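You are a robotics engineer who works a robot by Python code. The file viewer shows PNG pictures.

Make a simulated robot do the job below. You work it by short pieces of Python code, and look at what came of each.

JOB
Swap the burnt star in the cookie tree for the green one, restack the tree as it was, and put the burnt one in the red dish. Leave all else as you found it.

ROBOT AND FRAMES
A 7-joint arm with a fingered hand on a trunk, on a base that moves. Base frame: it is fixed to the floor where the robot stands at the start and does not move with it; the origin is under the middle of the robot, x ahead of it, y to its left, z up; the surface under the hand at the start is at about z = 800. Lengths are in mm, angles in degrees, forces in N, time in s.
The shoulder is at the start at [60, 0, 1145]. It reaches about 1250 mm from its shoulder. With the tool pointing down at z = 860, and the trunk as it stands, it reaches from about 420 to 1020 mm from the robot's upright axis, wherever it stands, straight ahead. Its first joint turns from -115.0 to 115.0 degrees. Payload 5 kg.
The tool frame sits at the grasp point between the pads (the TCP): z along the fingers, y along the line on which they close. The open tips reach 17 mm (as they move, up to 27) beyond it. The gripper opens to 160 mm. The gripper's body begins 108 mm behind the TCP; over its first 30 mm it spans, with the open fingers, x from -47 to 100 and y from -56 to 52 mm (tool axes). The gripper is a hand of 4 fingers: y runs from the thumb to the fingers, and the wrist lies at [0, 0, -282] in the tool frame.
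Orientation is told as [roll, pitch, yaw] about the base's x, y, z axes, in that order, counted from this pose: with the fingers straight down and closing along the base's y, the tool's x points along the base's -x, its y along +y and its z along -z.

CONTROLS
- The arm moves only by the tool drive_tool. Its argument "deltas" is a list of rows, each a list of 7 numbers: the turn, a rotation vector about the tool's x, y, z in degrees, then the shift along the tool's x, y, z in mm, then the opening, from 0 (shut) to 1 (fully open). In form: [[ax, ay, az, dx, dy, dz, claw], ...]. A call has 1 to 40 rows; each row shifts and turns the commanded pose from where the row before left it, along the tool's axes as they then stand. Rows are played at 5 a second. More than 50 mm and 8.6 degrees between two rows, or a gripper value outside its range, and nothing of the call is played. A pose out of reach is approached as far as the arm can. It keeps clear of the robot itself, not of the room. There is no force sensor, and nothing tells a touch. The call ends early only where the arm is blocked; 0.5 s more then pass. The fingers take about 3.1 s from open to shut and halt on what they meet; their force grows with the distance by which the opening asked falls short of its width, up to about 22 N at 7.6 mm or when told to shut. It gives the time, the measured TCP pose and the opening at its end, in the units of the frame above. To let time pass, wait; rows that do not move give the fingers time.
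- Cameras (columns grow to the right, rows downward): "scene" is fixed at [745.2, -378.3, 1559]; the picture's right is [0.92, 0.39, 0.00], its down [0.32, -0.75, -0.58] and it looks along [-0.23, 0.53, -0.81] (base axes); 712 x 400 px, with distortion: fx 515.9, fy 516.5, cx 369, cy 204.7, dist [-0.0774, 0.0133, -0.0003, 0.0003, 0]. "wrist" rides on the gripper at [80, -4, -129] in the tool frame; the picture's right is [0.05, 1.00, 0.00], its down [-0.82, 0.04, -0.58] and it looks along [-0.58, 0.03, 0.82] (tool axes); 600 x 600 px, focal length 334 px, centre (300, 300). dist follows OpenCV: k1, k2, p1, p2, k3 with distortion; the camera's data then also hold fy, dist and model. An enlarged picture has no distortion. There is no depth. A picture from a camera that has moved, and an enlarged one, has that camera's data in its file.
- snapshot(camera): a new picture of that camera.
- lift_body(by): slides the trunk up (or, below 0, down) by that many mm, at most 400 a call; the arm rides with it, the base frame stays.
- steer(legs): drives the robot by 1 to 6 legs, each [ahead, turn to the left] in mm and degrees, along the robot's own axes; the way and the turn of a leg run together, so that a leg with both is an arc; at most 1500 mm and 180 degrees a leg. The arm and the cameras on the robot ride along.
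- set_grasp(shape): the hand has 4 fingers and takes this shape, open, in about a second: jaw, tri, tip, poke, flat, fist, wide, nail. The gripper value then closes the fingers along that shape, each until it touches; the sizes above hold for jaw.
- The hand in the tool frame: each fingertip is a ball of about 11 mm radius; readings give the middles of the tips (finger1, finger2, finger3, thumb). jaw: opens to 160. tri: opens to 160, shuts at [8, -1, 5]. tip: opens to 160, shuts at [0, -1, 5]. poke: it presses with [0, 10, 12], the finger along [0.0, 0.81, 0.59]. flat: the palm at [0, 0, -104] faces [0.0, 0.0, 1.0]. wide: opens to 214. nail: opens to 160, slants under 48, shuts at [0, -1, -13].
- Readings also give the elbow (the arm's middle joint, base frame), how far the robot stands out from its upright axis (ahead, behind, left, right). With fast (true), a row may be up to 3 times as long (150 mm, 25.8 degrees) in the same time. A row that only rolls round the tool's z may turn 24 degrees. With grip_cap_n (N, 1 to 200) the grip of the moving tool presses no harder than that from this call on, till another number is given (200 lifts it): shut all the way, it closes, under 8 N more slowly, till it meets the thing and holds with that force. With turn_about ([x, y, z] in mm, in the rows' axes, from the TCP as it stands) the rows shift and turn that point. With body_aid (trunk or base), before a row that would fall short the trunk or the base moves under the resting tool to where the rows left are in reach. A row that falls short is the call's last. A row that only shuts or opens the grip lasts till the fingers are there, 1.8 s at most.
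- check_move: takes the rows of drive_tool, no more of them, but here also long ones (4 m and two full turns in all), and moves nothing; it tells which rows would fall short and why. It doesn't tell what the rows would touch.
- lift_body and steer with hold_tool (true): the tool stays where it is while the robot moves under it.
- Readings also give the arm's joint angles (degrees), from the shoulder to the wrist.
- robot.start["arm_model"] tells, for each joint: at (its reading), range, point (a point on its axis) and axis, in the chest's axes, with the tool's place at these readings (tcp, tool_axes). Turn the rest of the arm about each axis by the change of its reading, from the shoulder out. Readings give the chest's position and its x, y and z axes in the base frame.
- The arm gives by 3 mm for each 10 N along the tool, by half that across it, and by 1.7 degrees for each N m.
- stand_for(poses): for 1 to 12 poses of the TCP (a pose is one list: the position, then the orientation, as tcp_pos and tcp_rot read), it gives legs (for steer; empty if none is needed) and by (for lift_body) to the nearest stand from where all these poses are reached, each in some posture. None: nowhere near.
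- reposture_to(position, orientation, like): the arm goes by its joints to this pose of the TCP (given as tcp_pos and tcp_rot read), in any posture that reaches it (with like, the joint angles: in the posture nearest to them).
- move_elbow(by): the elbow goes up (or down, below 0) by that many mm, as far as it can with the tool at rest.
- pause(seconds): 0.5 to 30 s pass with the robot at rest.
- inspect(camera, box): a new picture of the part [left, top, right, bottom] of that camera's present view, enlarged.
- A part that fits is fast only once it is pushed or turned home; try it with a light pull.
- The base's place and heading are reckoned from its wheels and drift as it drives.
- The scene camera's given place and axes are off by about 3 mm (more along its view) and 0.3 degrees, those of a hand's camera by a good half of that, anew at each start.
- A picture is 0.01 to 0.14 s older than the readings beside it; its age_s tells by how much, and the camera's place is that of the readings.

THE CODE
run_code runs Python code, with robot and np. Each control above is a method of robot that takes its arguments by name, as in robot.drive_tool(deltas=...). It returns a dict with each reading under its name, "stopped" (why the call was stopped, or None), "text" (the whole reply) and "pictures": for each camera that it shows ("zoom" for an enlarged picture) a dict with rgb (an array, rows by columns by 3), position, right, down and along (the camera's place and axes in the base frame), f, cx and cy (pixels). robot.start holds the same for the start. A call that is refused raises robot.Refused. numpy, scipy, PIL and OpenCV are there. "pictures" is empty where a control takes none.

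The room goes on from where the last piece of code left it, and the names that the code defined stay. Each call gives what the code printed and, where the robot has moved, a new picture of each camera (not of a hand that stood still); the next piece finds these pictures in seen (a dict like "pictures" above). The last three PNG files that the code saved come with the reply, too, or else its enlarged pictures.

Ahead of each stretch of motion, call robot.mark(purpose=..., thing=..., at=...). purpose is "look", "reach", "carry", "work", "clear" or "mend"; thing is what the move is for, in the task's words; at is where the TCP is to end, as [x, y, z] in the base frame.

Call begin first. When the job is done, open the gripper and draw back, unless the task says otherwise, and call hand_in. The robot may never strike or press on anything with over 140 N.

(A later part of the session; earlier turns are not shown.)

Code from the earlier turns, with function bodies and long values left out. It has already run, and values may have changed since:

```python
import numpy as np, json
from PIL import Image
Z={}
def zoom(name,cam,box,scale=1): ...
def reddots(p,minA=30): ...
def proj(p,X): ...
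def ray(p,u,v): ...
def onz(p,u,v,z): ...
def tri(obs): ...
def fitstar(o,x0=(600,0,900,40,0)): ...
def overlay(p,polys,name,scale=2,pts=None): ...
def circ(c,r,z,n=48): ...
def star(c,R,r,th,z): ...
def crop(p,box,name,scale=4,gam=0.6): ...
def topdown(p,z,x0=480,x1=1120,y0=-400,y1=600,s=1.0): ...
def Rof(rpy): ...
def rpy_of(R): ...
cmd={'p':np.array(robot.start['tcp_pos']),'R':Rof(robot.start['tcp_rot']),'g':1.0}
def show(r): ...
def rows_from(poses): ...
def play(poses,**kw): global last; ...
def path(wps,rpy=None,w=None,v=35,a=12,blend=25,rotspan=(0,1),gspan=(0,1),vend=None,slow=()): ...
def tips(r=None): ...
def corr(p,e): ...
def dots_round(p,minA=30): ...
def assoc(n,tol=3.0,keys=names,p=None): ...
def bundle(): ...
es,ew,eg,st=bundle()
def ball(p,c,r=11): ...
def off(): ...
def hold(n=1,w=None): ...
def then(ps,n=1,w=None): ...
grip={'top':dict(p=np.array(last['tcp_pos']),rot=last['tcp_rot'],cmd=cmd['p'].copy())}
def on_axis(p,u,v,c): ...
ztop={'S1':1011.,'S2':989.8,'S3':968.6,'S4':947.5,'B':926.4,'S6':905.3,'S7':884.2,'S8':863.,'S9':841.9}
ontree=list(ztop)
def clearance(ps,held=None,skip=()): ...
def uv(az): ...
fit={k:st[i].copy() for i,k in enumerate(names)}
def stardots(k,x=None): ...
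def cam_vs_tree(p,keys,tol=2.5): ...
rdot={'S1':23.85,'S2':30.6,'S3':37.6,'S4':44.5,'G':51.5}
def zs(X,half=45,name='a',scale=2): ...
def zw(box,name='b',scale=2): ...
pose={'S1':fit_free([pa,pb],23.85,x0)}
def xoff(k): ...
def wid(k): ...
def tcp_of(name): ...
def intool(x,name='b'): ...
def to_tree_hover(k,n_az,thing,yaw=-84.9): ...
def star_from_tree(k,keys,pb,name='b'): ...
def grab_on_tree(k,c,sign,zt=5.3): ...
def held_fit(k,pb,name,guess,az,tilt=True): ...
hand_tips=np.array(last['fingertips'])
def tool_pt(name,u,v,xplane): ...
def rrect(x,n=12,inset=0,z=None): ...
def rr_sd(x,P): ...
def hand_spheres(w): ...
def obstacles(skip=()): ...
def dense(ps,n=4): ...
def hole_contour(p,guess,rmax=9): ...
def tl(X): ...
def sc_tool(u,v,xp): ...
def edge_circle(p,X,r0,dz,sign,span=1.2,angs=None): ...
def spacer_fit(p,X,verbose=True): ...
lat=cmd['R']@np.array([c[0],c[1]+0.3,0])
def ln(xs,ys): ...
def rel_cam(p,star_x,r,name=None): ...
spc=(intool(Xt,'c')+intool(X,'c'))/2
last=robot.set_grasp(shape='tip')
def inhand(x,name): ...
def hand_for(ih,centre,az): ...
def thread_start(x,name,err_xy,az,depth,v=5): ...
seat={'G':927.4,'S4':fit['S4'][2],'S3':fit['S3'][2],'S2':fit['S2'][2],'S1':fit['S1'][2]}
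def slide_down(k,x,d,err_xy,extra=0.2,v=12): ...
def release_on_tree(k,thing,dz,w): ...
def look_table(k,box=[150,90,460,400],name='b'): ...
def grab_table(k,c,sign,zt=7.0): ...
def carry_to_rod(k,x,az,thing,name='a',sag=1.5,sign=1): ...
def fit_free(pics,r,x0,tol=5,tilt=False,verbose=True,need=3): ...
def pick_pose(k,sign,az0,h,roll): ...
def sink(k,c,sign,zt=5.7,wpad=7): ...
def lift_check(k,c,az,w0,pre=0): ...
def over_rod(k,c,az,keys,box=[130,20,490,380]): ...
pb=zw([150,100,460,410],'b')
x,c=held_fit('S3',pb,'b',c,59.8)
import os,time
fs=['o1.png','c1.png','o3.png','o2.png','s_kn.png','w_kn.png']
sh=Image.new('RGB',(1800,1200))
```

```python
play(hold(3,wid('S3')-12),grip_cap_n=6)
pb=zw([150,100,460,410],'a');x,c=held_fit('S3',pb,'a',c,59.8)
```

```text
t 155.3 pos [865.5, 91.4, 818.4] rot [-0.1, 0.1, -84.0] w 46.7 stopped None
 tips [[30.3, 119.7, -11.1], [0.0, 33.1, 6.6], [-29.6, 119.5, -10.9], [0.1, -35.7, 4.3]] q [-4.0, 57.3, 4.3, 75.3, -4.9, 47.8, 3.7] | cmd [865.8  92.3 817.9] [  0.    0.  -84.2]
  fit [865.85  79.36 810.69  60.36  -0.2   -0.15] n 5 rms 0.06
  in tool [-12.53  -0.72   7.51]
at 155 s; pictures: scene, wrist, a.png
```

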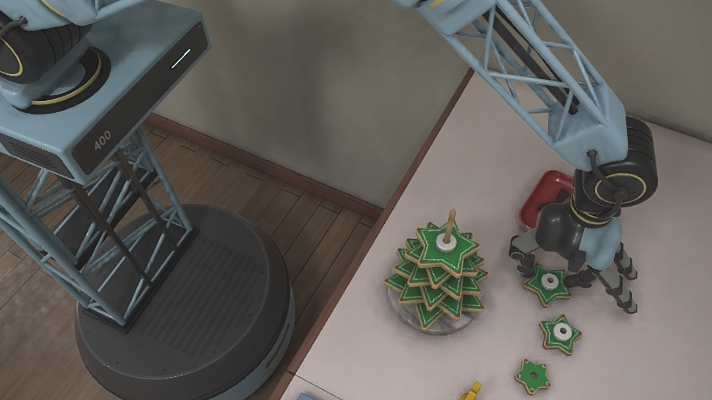

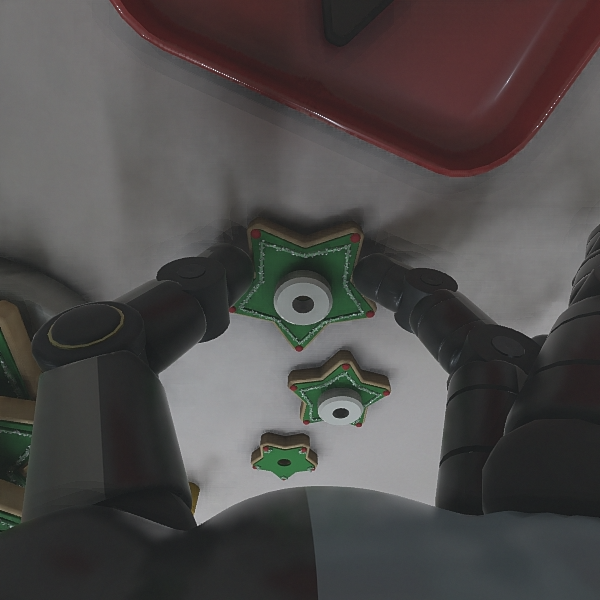

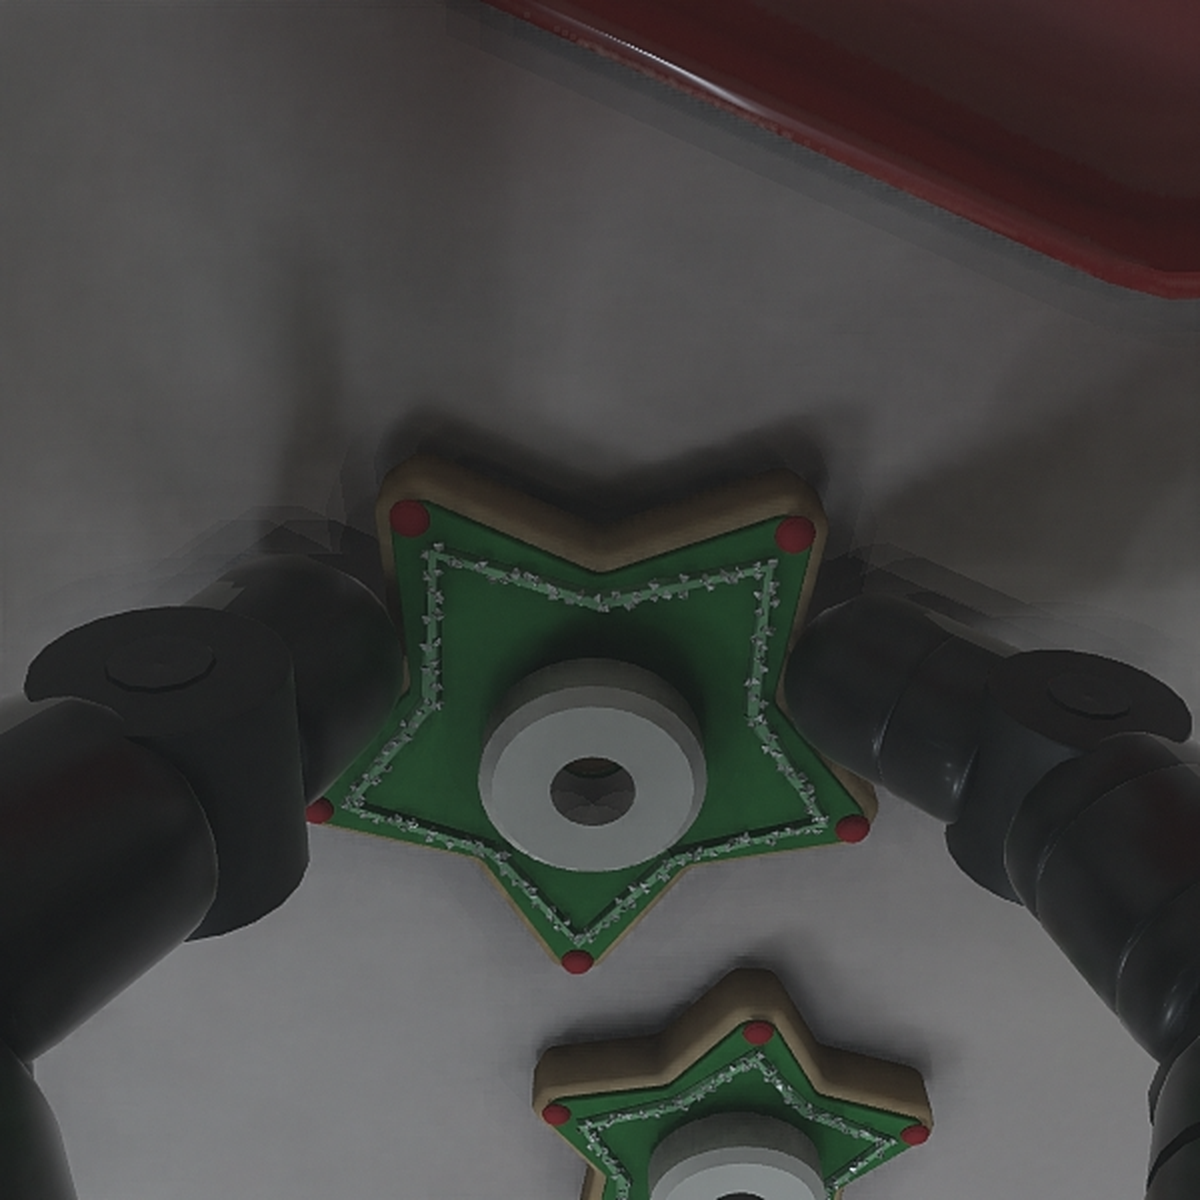

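```python
robot.mark(purpose='carry',thing='third star with its spacer',at=[699,11,977])
ok,x,c2=lift_check('S3',c,60.3,46.0,pre=3)
```

```text
t 157.2 pos [866.3, 92.4, 829.9] rot [0.0, 0.1, -84.0] w 45.5 stopped None
 tips [[30.5, 98.8, 3.8], [0.0, 33.1, 6.6], [-29.7, 98.6, 2.9], [0.1, -35.1, 4.1]] q [-4.0, 56.3, 4.3, 75.5, -4.8, 48.4, 3.6] | cmd [865.8  92.3 831.9] [  0.    0.  -84.2]
  fit [868.89  79.54 821.31  60.34   1.12  -0.47] n 4 rms 0.01
  in tool [-12.53  -0.5    7.93]
  holds True
at 157 s; pictures: scene, wrist, a.png
```

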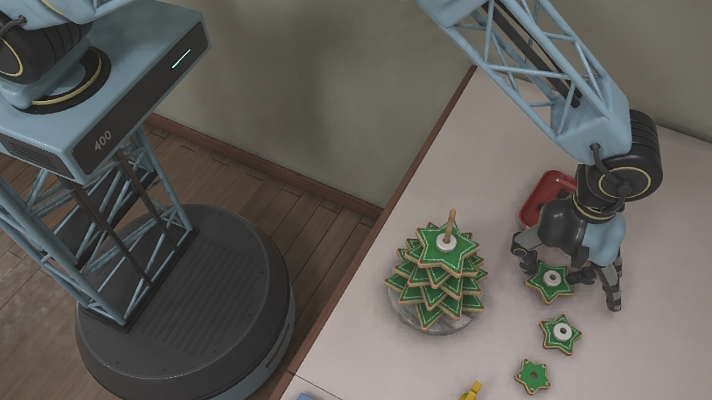

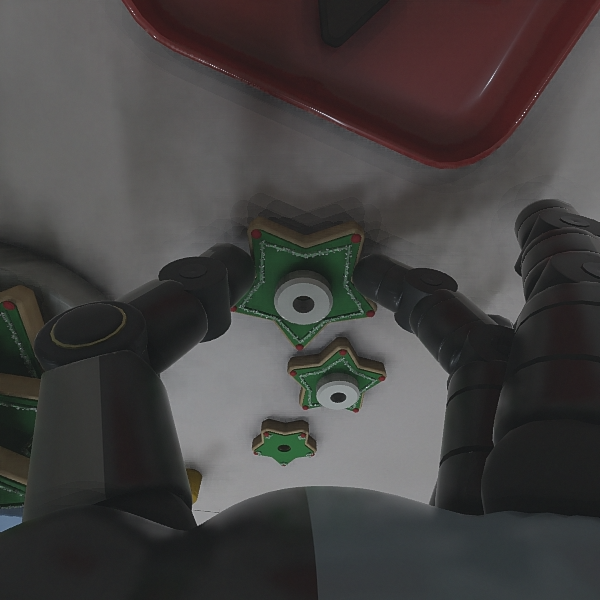

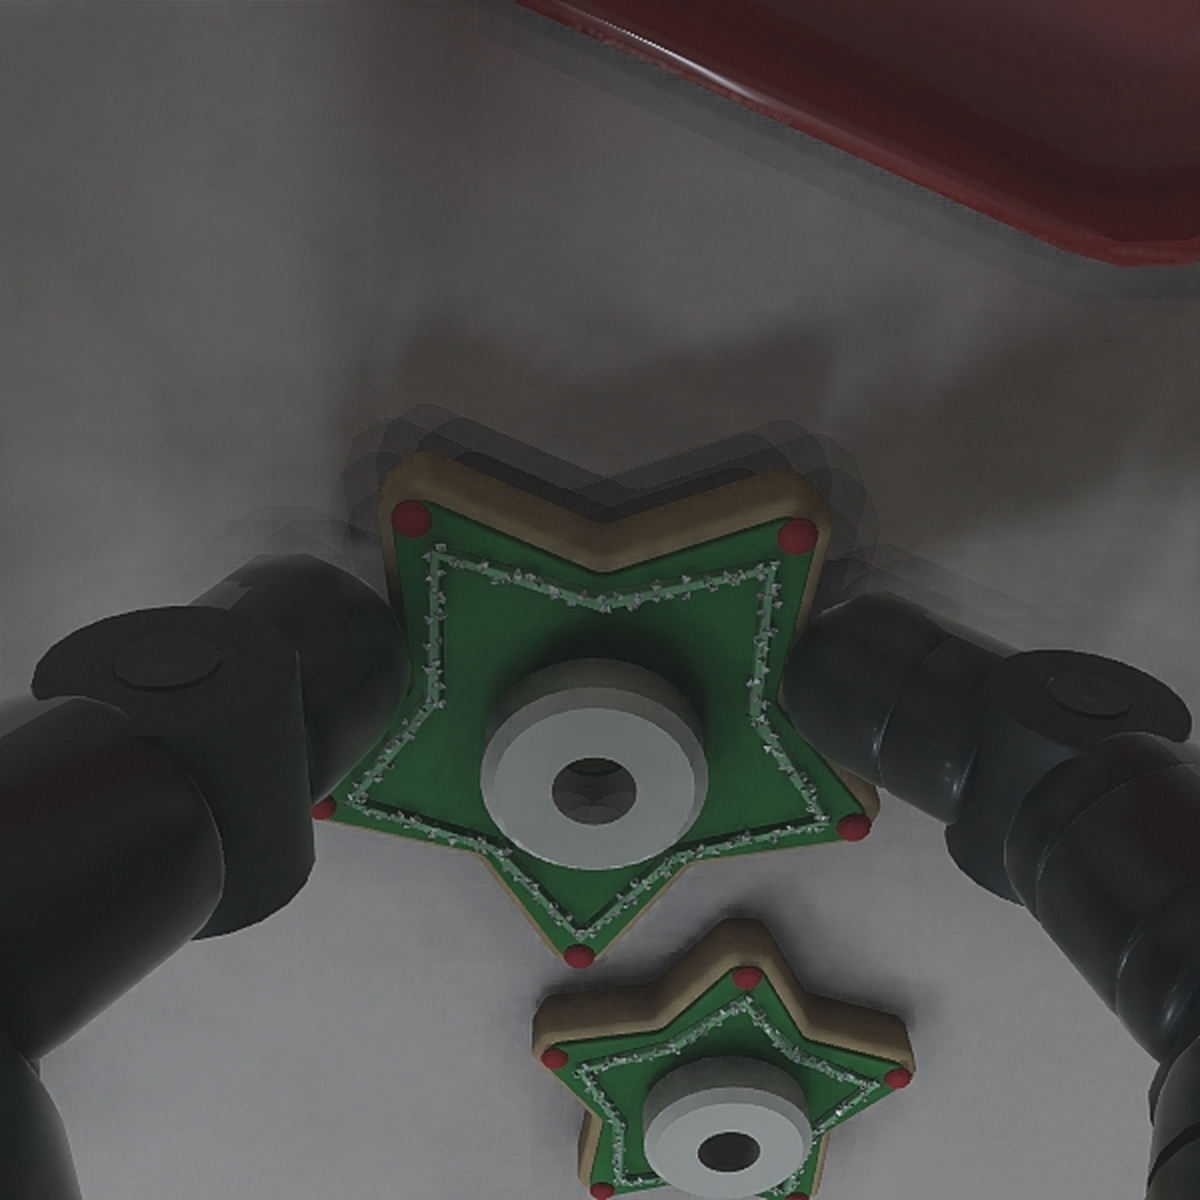

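```python
time.sleep(0.8)
pb=zw([150,100,460,410],'a');x,c=held_fit('S3',pb,'a',c2,60.3)
steady=abs(c[2]-c2[2])<0.35 and np.hypot(x[4],x[5])<2.5;print('steady',steady)
if steady:
    ps=carry_to_rod('S3',x,59.1,'third star with its spacer',sag=0.4,sign=-1)
    play(ps)
    low=['S4','G','S6','S7','S8','S9']
    x,c,err,d=over_rod('S3',c,59.1,low,box=[130,40,490,400])
```

```text
fit [868.99  79.48 821.28  60.44   0.94  -0.47] n 5 rms 0.08
  in tool [-12.59  -0.41   7.96]
steady True
  to [ 700.    12.  1059.6] [ -0.52  -1.37 -85.39]
   15 {'rod': (9, 59), 'dish': (23, 0), 'S2': (10, 0)}
t 160.7 pos [701.6, 11.3, 1057.9] rot [-0.4, -1.5, -85.5] w 45.7 stopped None
 tips [[30.5, 98.8, 3.8], [0.0, 33.1, 6.6], [-29.7, 98.6, 2.9], [0.1, -35.1, 4.1]] q [0.9, 24.6, 3.4, 102.2, -3.7, 53.6, -0.1] | cmd [ 700.    12.  1059.6] [ -0.5  -1.4 -85.4]
  fit [ 701.6    -2.44 1050.1    58.87    0.5    -0.02] n 4 rms 0.01
  in tool [-12.45  -0.38   8.05]
  tree shift [-0.16 -1.15  0.66] 13 0.08 | rod top minus hole bottom [-1.2   0.37 -6.44] | over seat 79.94
  fit [ 701.74   -1.34 1050.26   59.01] n 5 rms 0.11
  scene: tree [ 0.06 -0.38  0.56] 8 star centre off the rod [-1.04 -0.47]
at 161 s; pictures: scene, wrist, b.png, a.png
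```

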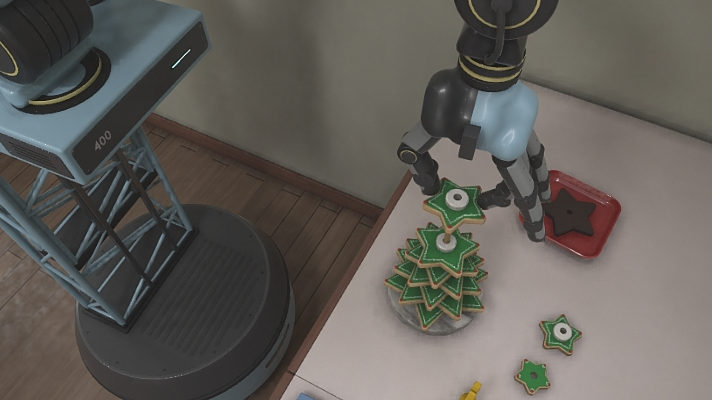

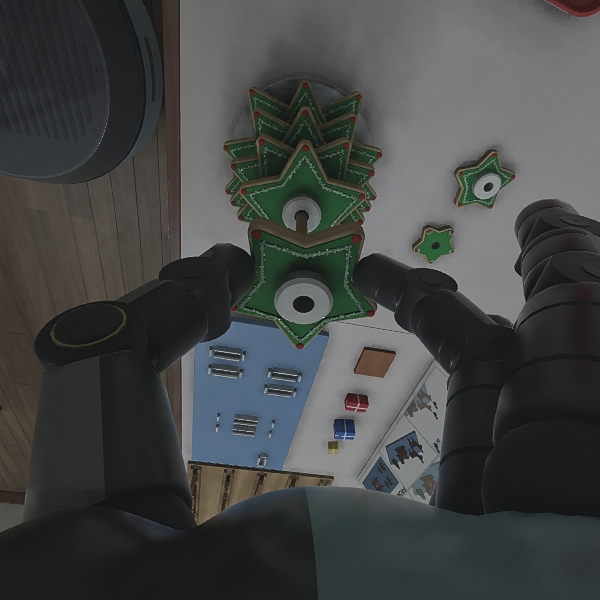

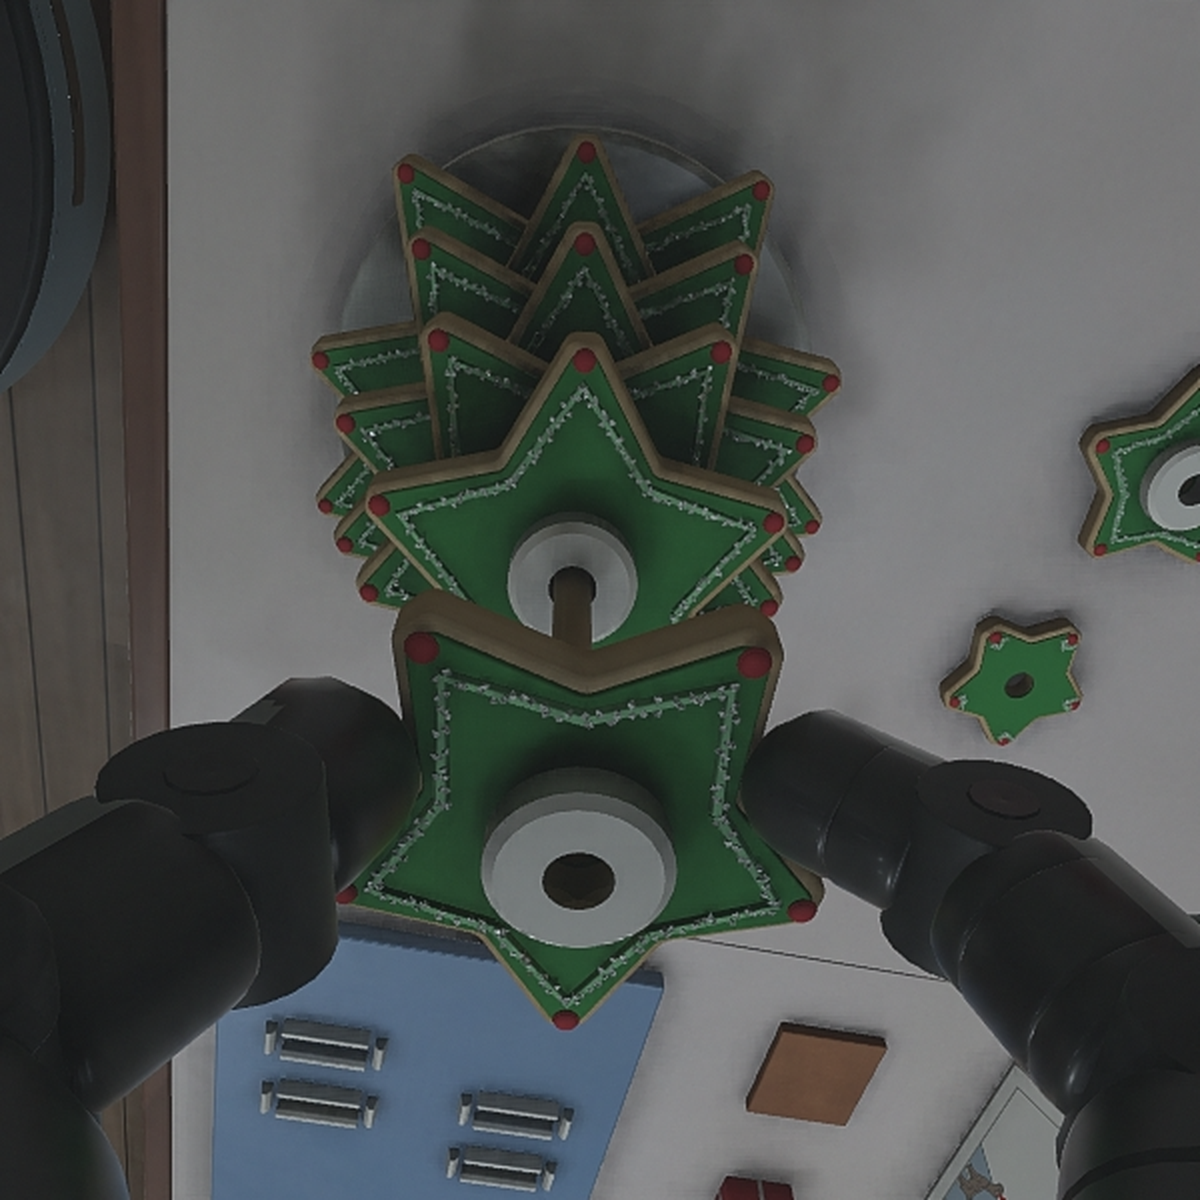

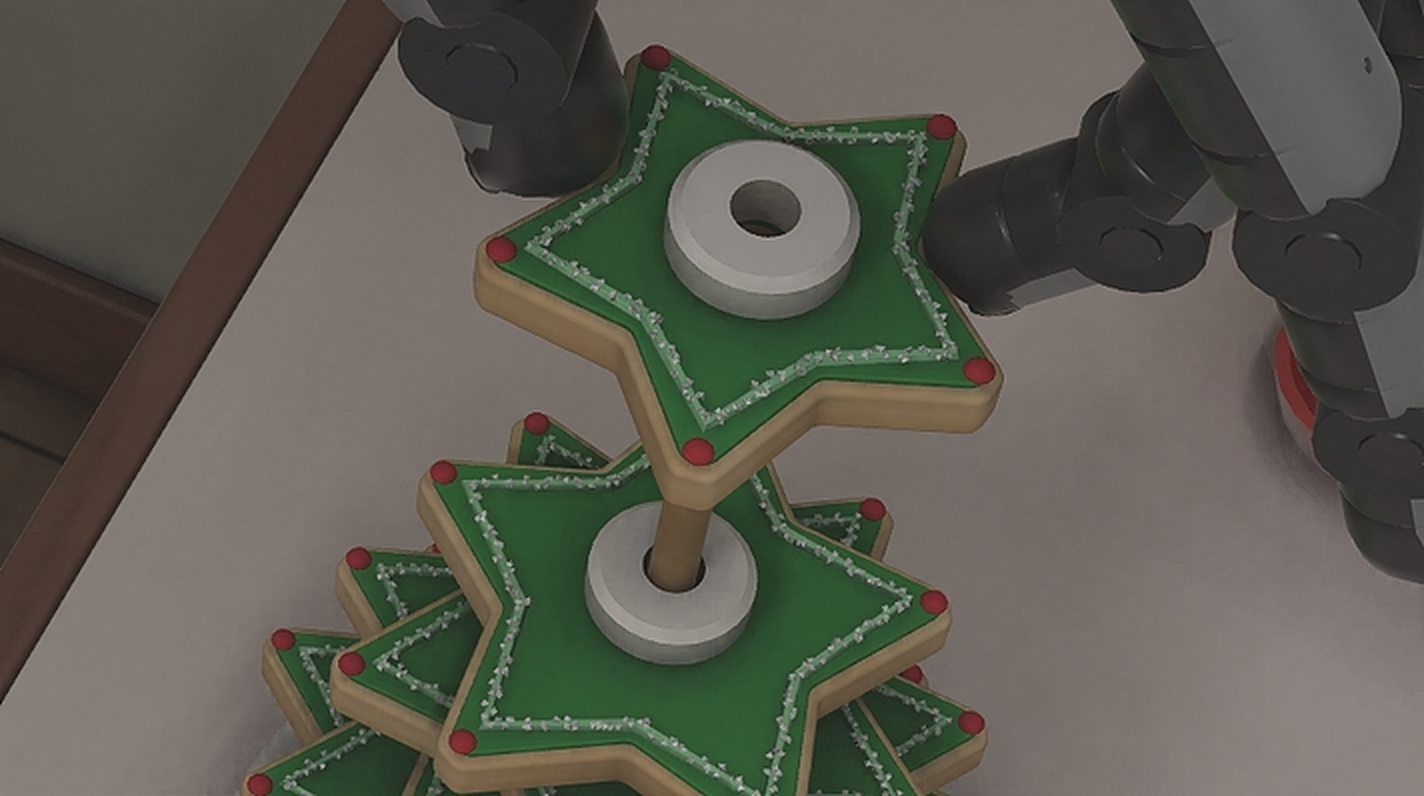

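```python
play(thread_start(x,'b',np.array([-1.15,0.05]),59.1,38,v=4.5))
x,c,err,d=over_rod('S3',c,59.1,low,box=[130,40,490,400])
```

```text
shift [-1.2   0.11 -0.11] turn [-0.5   0.02  0.23]
t 163.1 pos [698.2, 12.0, 1020.4] rot [-0.6, -2.1, -85.0] w 45.7 stopped None
 tips [[30.5, 98.8, 3.8], [0.0, 33.1, 6.6], [-29.7, 98.6, 2.9], [0.1, -35.1, 4.1]] q [0.3, 27.0, 3.0, 103.9, -4.7, 49.9, 0.4] | cmd [ 698.8   12.1 1021.5] [ -0.6  -1.9 -85.2]
  fit [ 699.79   -1.55 1011.59   59.32   -0.01    0.02] n 4 rms 0.02
  in tool [-12.42  -0.4    8.1 ]
  tree shift [-0.7  -0.05  0.12] 16 0.08 | rod top minus hole bottom [ 0.08  0.69 31.53] | over seat 41.97
  fit [ 700.4    -1.06 1011.41   59.31] n 5 rms 0.03
  scene: tree [ 0.12 -0.32  0.42] 6 star centre off the rod [ 0.28 -0.04]
at 163 s; pictures: scene, wrist, b.png, a.png
```

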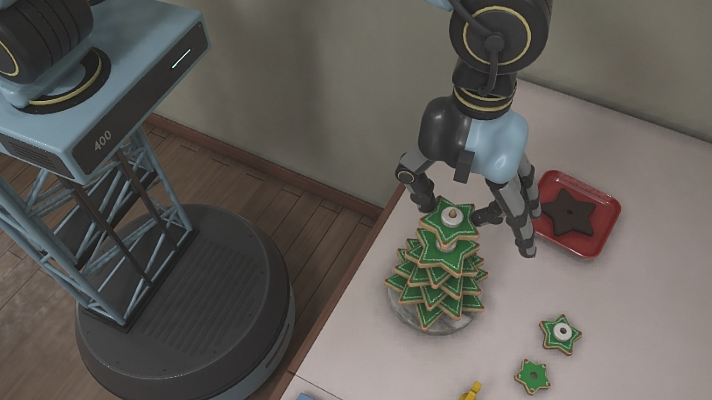

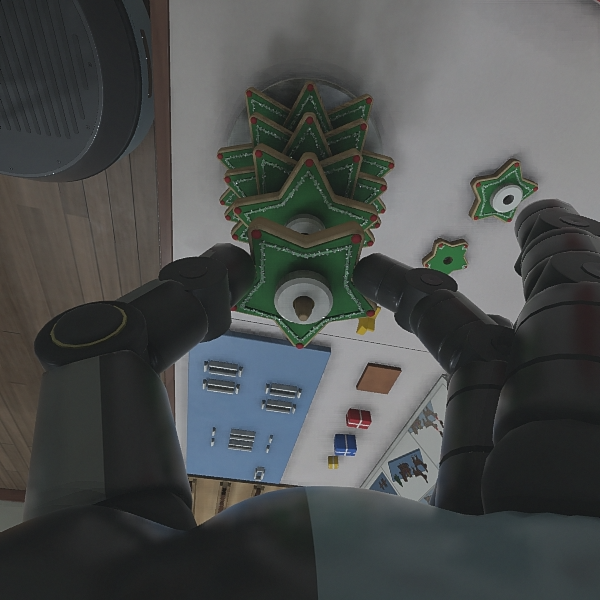

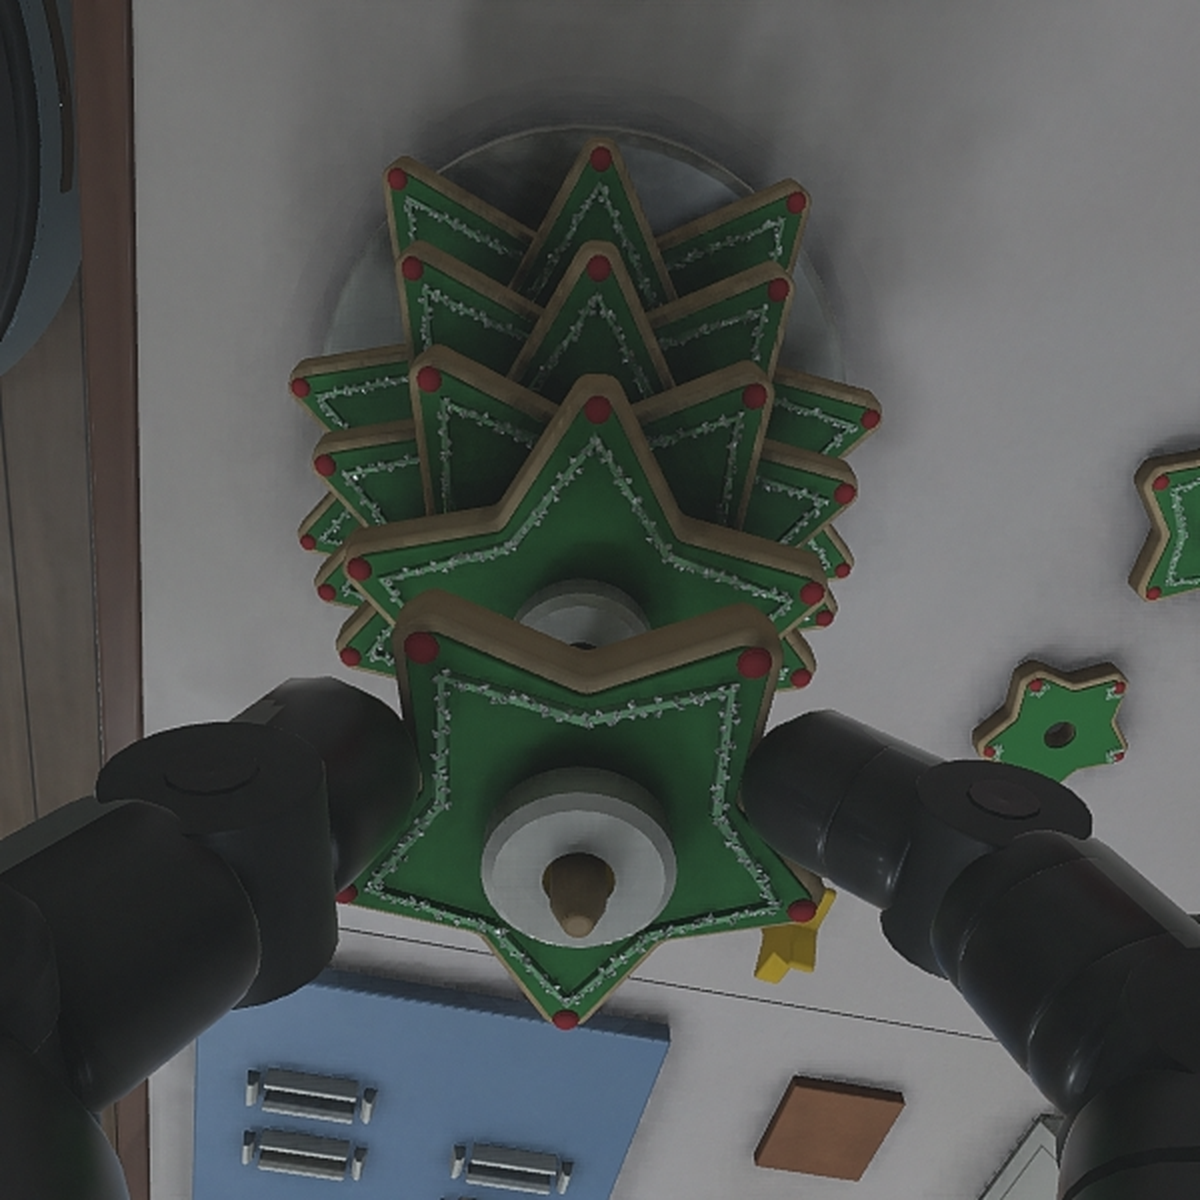

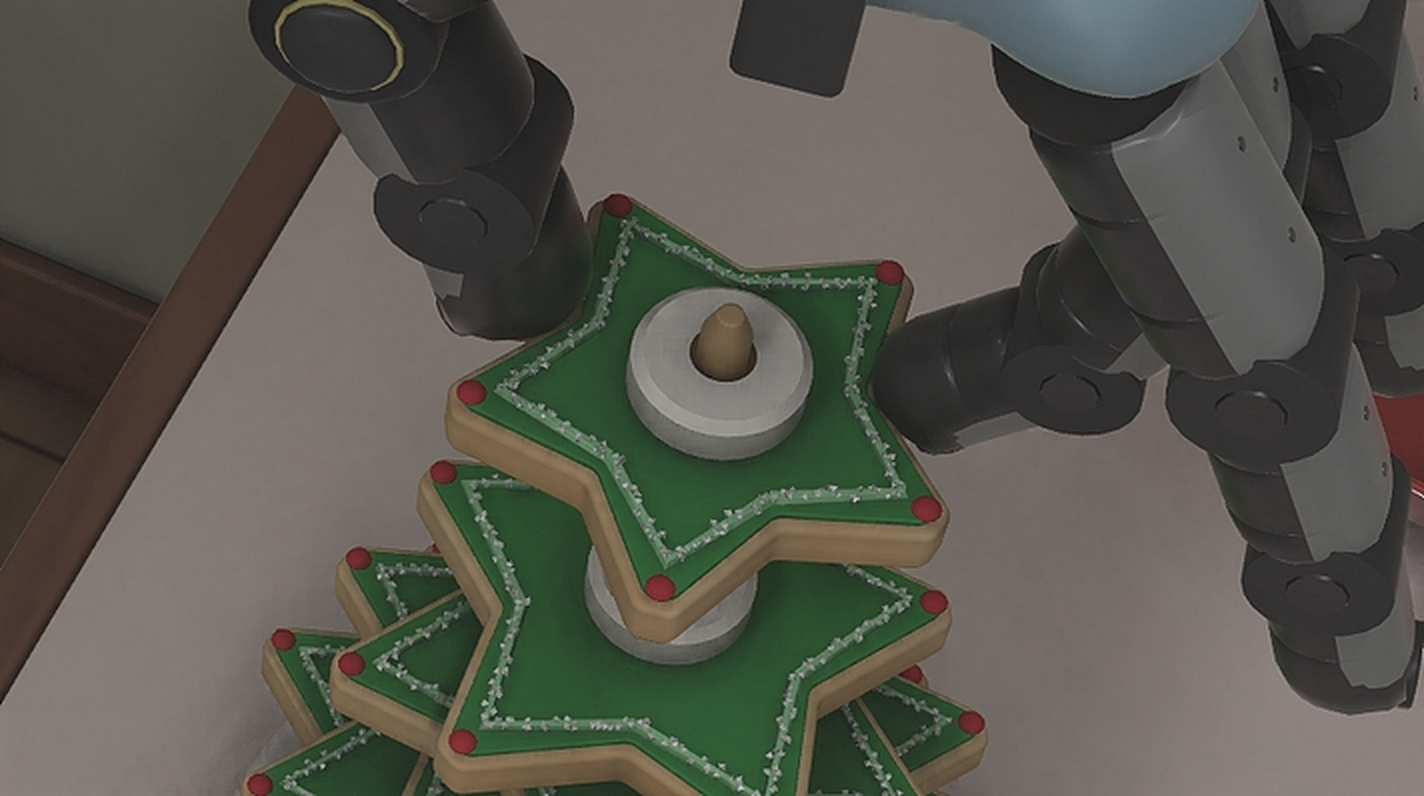

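```python
play(slide_down('S3',x,d,np.array([0.0,0.3]),extra=0.4))
x,c,err,d=over_rod('S3',c,59.1,low,box=[130,40,490,400])
gap=x[2]-d[2]-seat['S3']
if gap<1.2 and np.hypot(x[4],x[5])<3:
    release_on_tree('S3','third star with its spacer',max(gap,0) if gap>0.8 else 0,64)
    pb=zw([130,40,490,400],'b');x=fit_free([pb],rdot['S3'],x[:4],tilt=True);d,n,e=cam_vs_tree(pb,low,3.5);print((x[:3]-d).round(2),d,n,e)
```

```text
drop 42.4
t 164.8 pos [698.7, 11.7, 976.9] rot [-0.6, -2.1, -85.0] w 45.7 stopped None
 tips [[30.5, 98.8, 3.8], [0.0, 33.1, 6.6], [-29.7, 98.6, 2.9], [0.1, -35.1, 4.1]] q [1.3, 30.0, 4.2, 105.3, -6.1, 45.5, 1.7] | cmd [698.8  12.4 979.2] [ -0.6  -1.9 -85.2]
  fit [699.45  -2.68 969.55  59.24  -0.9    0.31] n 3 rms 0.01
  in tool [-12.51  -0.43   7.74]
  tree shift [-0.72 -1.04 -0.23] 10 0.13 | rod top minus hole bottom [ 0.46  1.   73.22] | over seat 0.28
  fit [700.03  -0.87 968.92  59.3 ] n 5 rms 0.02
  scene: tree [ 0.32 -0.46  0.85] 13 star centre off the rod [0.79 0.15]
t 166.5 pos [698.8, 11.6, 976.5] rot [-0.6, -2.1, -85.0] w 63.1 stopped None
 tips [[29.7, 125.1, -15.0], [-0.5, 42.5, 6.0], [-30.5, 123.8, -14.2], [0.1, -44.7, 4.0]] q [1.3, 30.0, 4.2, 105.4, -6.1, 45.4, 1.7] | cmd [698.8  12.4 979.2] [ -0.6  -1.9 -85.2]
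  fit [699.17  -2.98 969.14  59.36  -0.21   0.04] n 4 rms 0.01
[699.98  -1.91 969.11] [-0.81 -1.07  0.03] 12 0.12
at 166 s; pictures: scene, wrist, a.png, b.png
```

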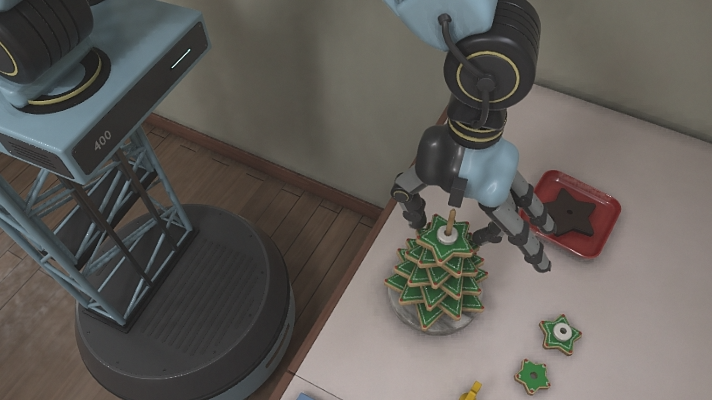

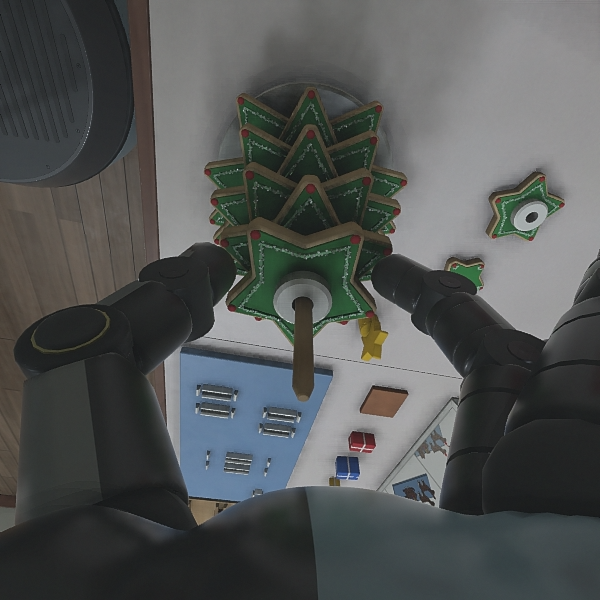

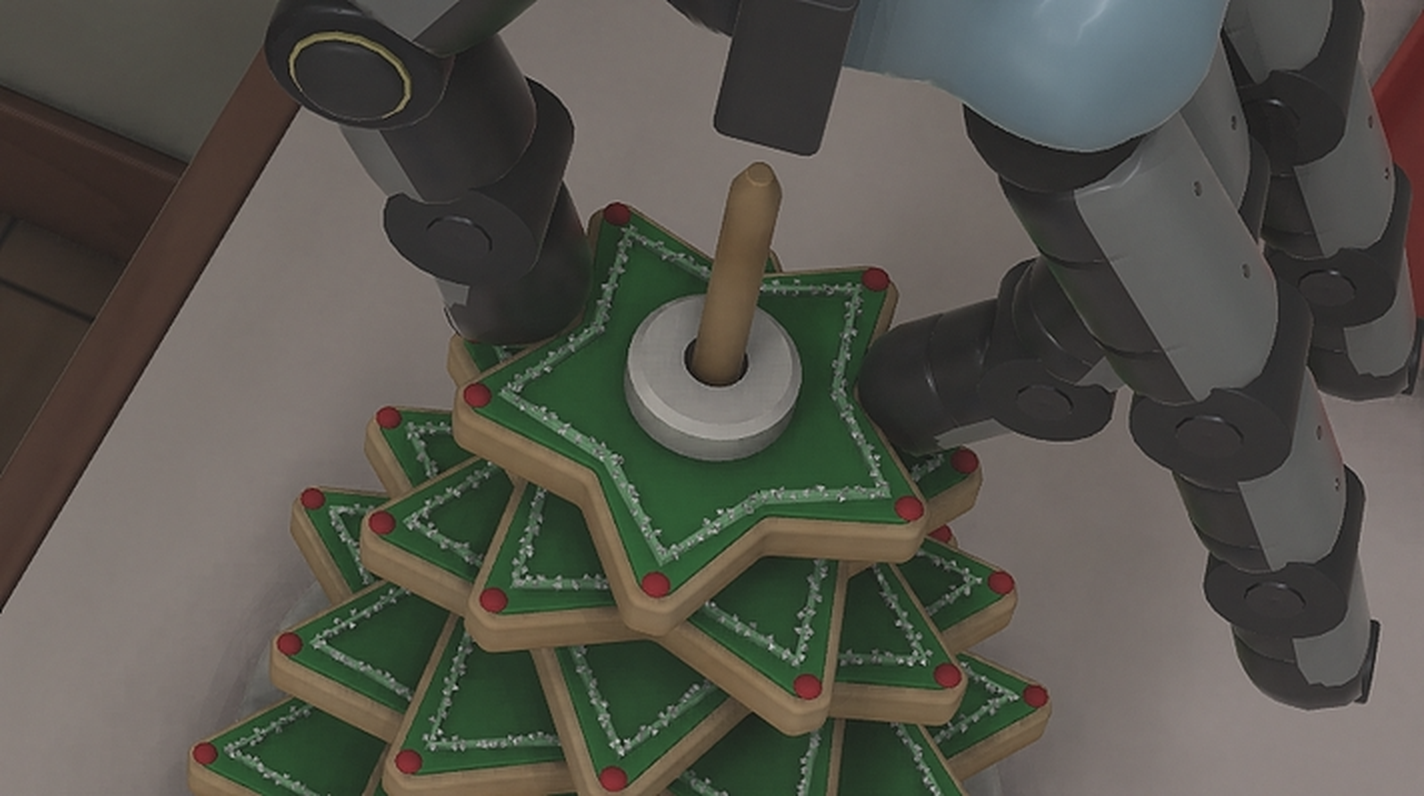

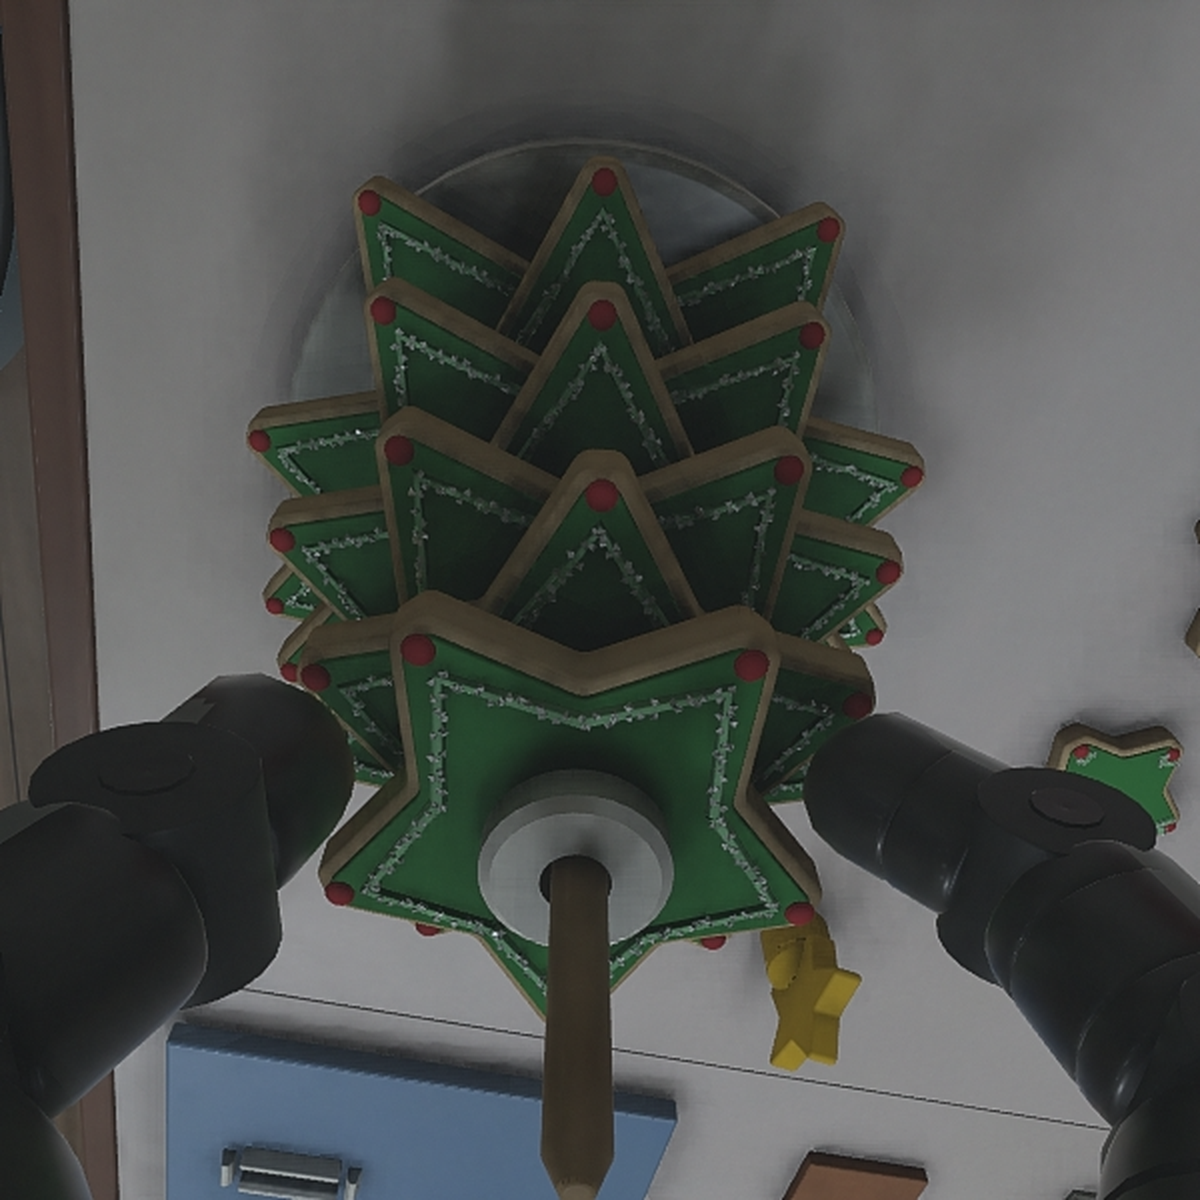

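```python
fit['S3'][:3]=x[:3]-d;fit['S3'][4]+=x[3]-59.1
ontree.append('S3');ztop['sp']+=21.1
p0=cmd['p'];tg,rp=pick_pose('S2',1,23.1,848,0);print(tg,rp,wid('S2'),xoff('S2'))
ps=path([[p0[0],p0[1],1075],[tg[0],tg[1],1075],tg],rpy=rp,w=wid('S2')+16,v=42,a=12,blend=[35,120],rotspan=(0.25,0.8),gspan=(0.4,0.8))
cl=clearance(dense(ps));print(len(ps),cl)
assert cl['rod'][0]>12
robot.mark(purpose='reach',thing='second star with its spacer',at=[tg[0],tg[1],818])
play(ps)
x,c=look_table('S2',box=[150,90,460,400])
pb=corr(Z['b'],ew);sp=spacer_fit(pb,x[:3]+[0,0,9.3]);print('spacer offset',(onz(pb,*proj(pb,sp)[0],x[2]+9.3)-x[:3]).round(2))
```

```text
[904.73058974  -8.90282229 848.        ] [0, 0, np.float64(-86.24870599618563)] 41.8398324105554 10.53386932531511
15 {'rod': (26, 18), 'sp': (18, 0), 'G': (34, 0), 'S4': (13, 0), 'S3': (-8, 0), 'S1': (37, 59), 'S2': (11, 59)}
t 170.0 pos [905.4, -8.9, 845.5] rot [0.0, -0.2, -86.1] w 57.9 stopped None
 tips [[28.9, 122.5, -13.8], [-0.3, 40.2, 7.8], [-29.4, 124.7, -15.1], [-0.4, -41.9, 4.2]] q [2.6, 58.8, 3.7, 67.9, -4.2, 53.5, -2.1] | cmd [904.7  -8.9 848. ] [ -0.    0.  -86.2]
  fit [902.08   0.86 810.05  22.07] n 5 rms 0.02
  in tool [11.92 -1.74 34.53] turn off 0.31
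  spacer [902.79   1.63 820.87] hole res -0.104 flat res 0.002 60 58
spacer offset [0.81 0.1  9.3 ]
at 170 s; pictures: scene, wrist, b.png
```

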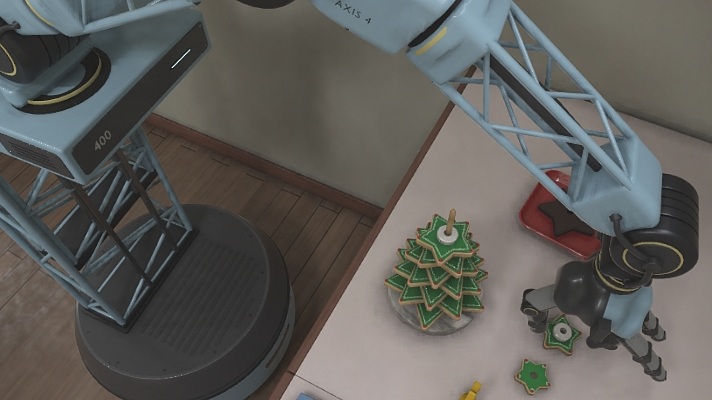

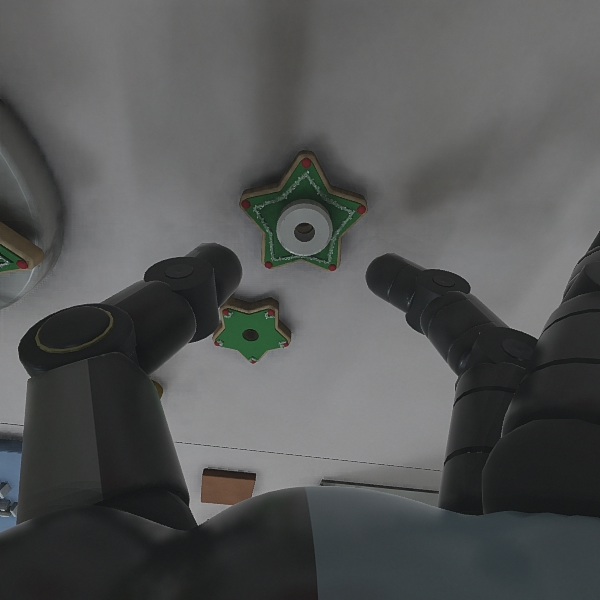

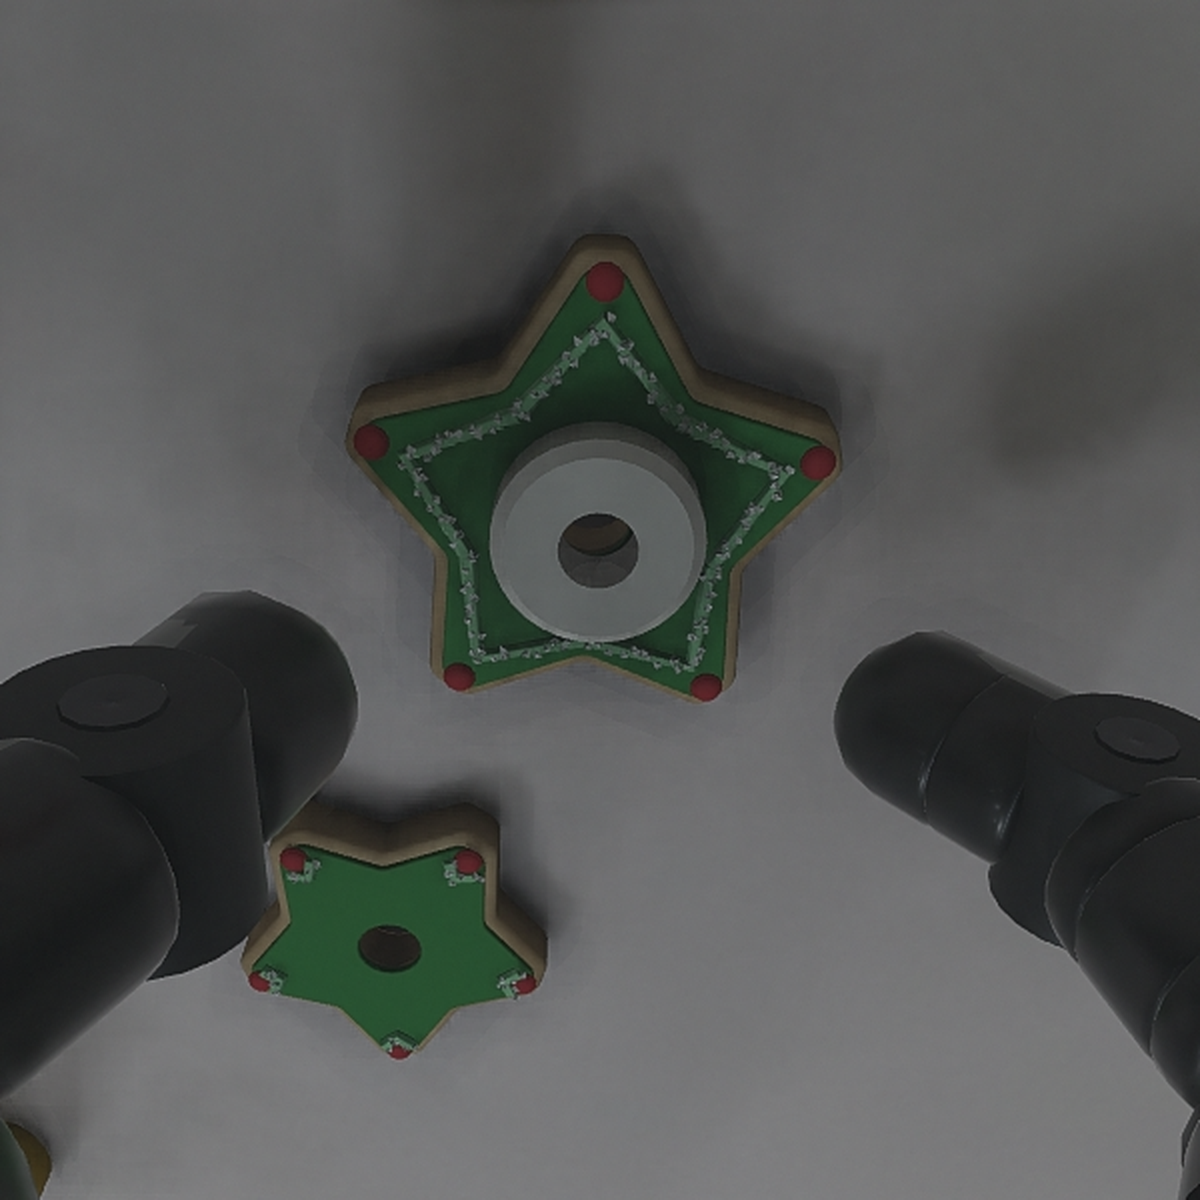

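```python
pose['S2'][3]=x[3]
x,c=sink('S2',c,1,zt=5.0)
if 5.6<c[2]<7.8 and abs(c[0]-xoff('S2'))<1.8 and abs(c[1]+1)<1.8:
    play(hold(3,wid('S2')-12),grip_cap_n=6)
    pb=zw([150,100,460,410],'a');x,c=held_fit('S2',pb,'a',c,22.0)
```

```text
target [904.1  -7.6 818.5]
t 171.5 pos [904.6, -8.2, 819.2] rot [0.1, -0.2, -86.1] w 51.3 stopped None
 tips [[30.3, 119.6, -9.4], [-0.6, 35.0, 6.3], [-29.4, 124.7, -15.1], [-0.4, -37.9, 4.9]] q [2.4, 60.6, 3.6, 67.9, -4.2, 51.5, -2.0] | cmd [904.1  -7.6 818.5] [ -0.    0.  -86.2]
  fit [902.94   1.48 809.56  22.15  -0.15  -0.14] n 5 rms 0.03
  in tool [10.61 -1.5   7.32]
t 172.6 pos [904.1, -8.5, 819.1] rot [-0.3, -0.1, -86.1] w 40.6 stopped None
 tips [[29.9, 109.5, -1.8], [0.3, 28.8, 5.5], [-29.3, 112.8, -4.7], [0.1, -32.9, 3.8]] q [2.4, 60.8, 3.6, 67.6, -4.2, 51.9, -2.0] | cmd [904.1  -7.6 818.5] [ -0.    0.  -86.2]
  fit [902.11   1.88 810.42  21.98  -0.17  -0.03] n 5 rms 0.04
  in tool [10.94 -1.15  7.08]
at 173 s; pictures: scene, wrist, a.png
```

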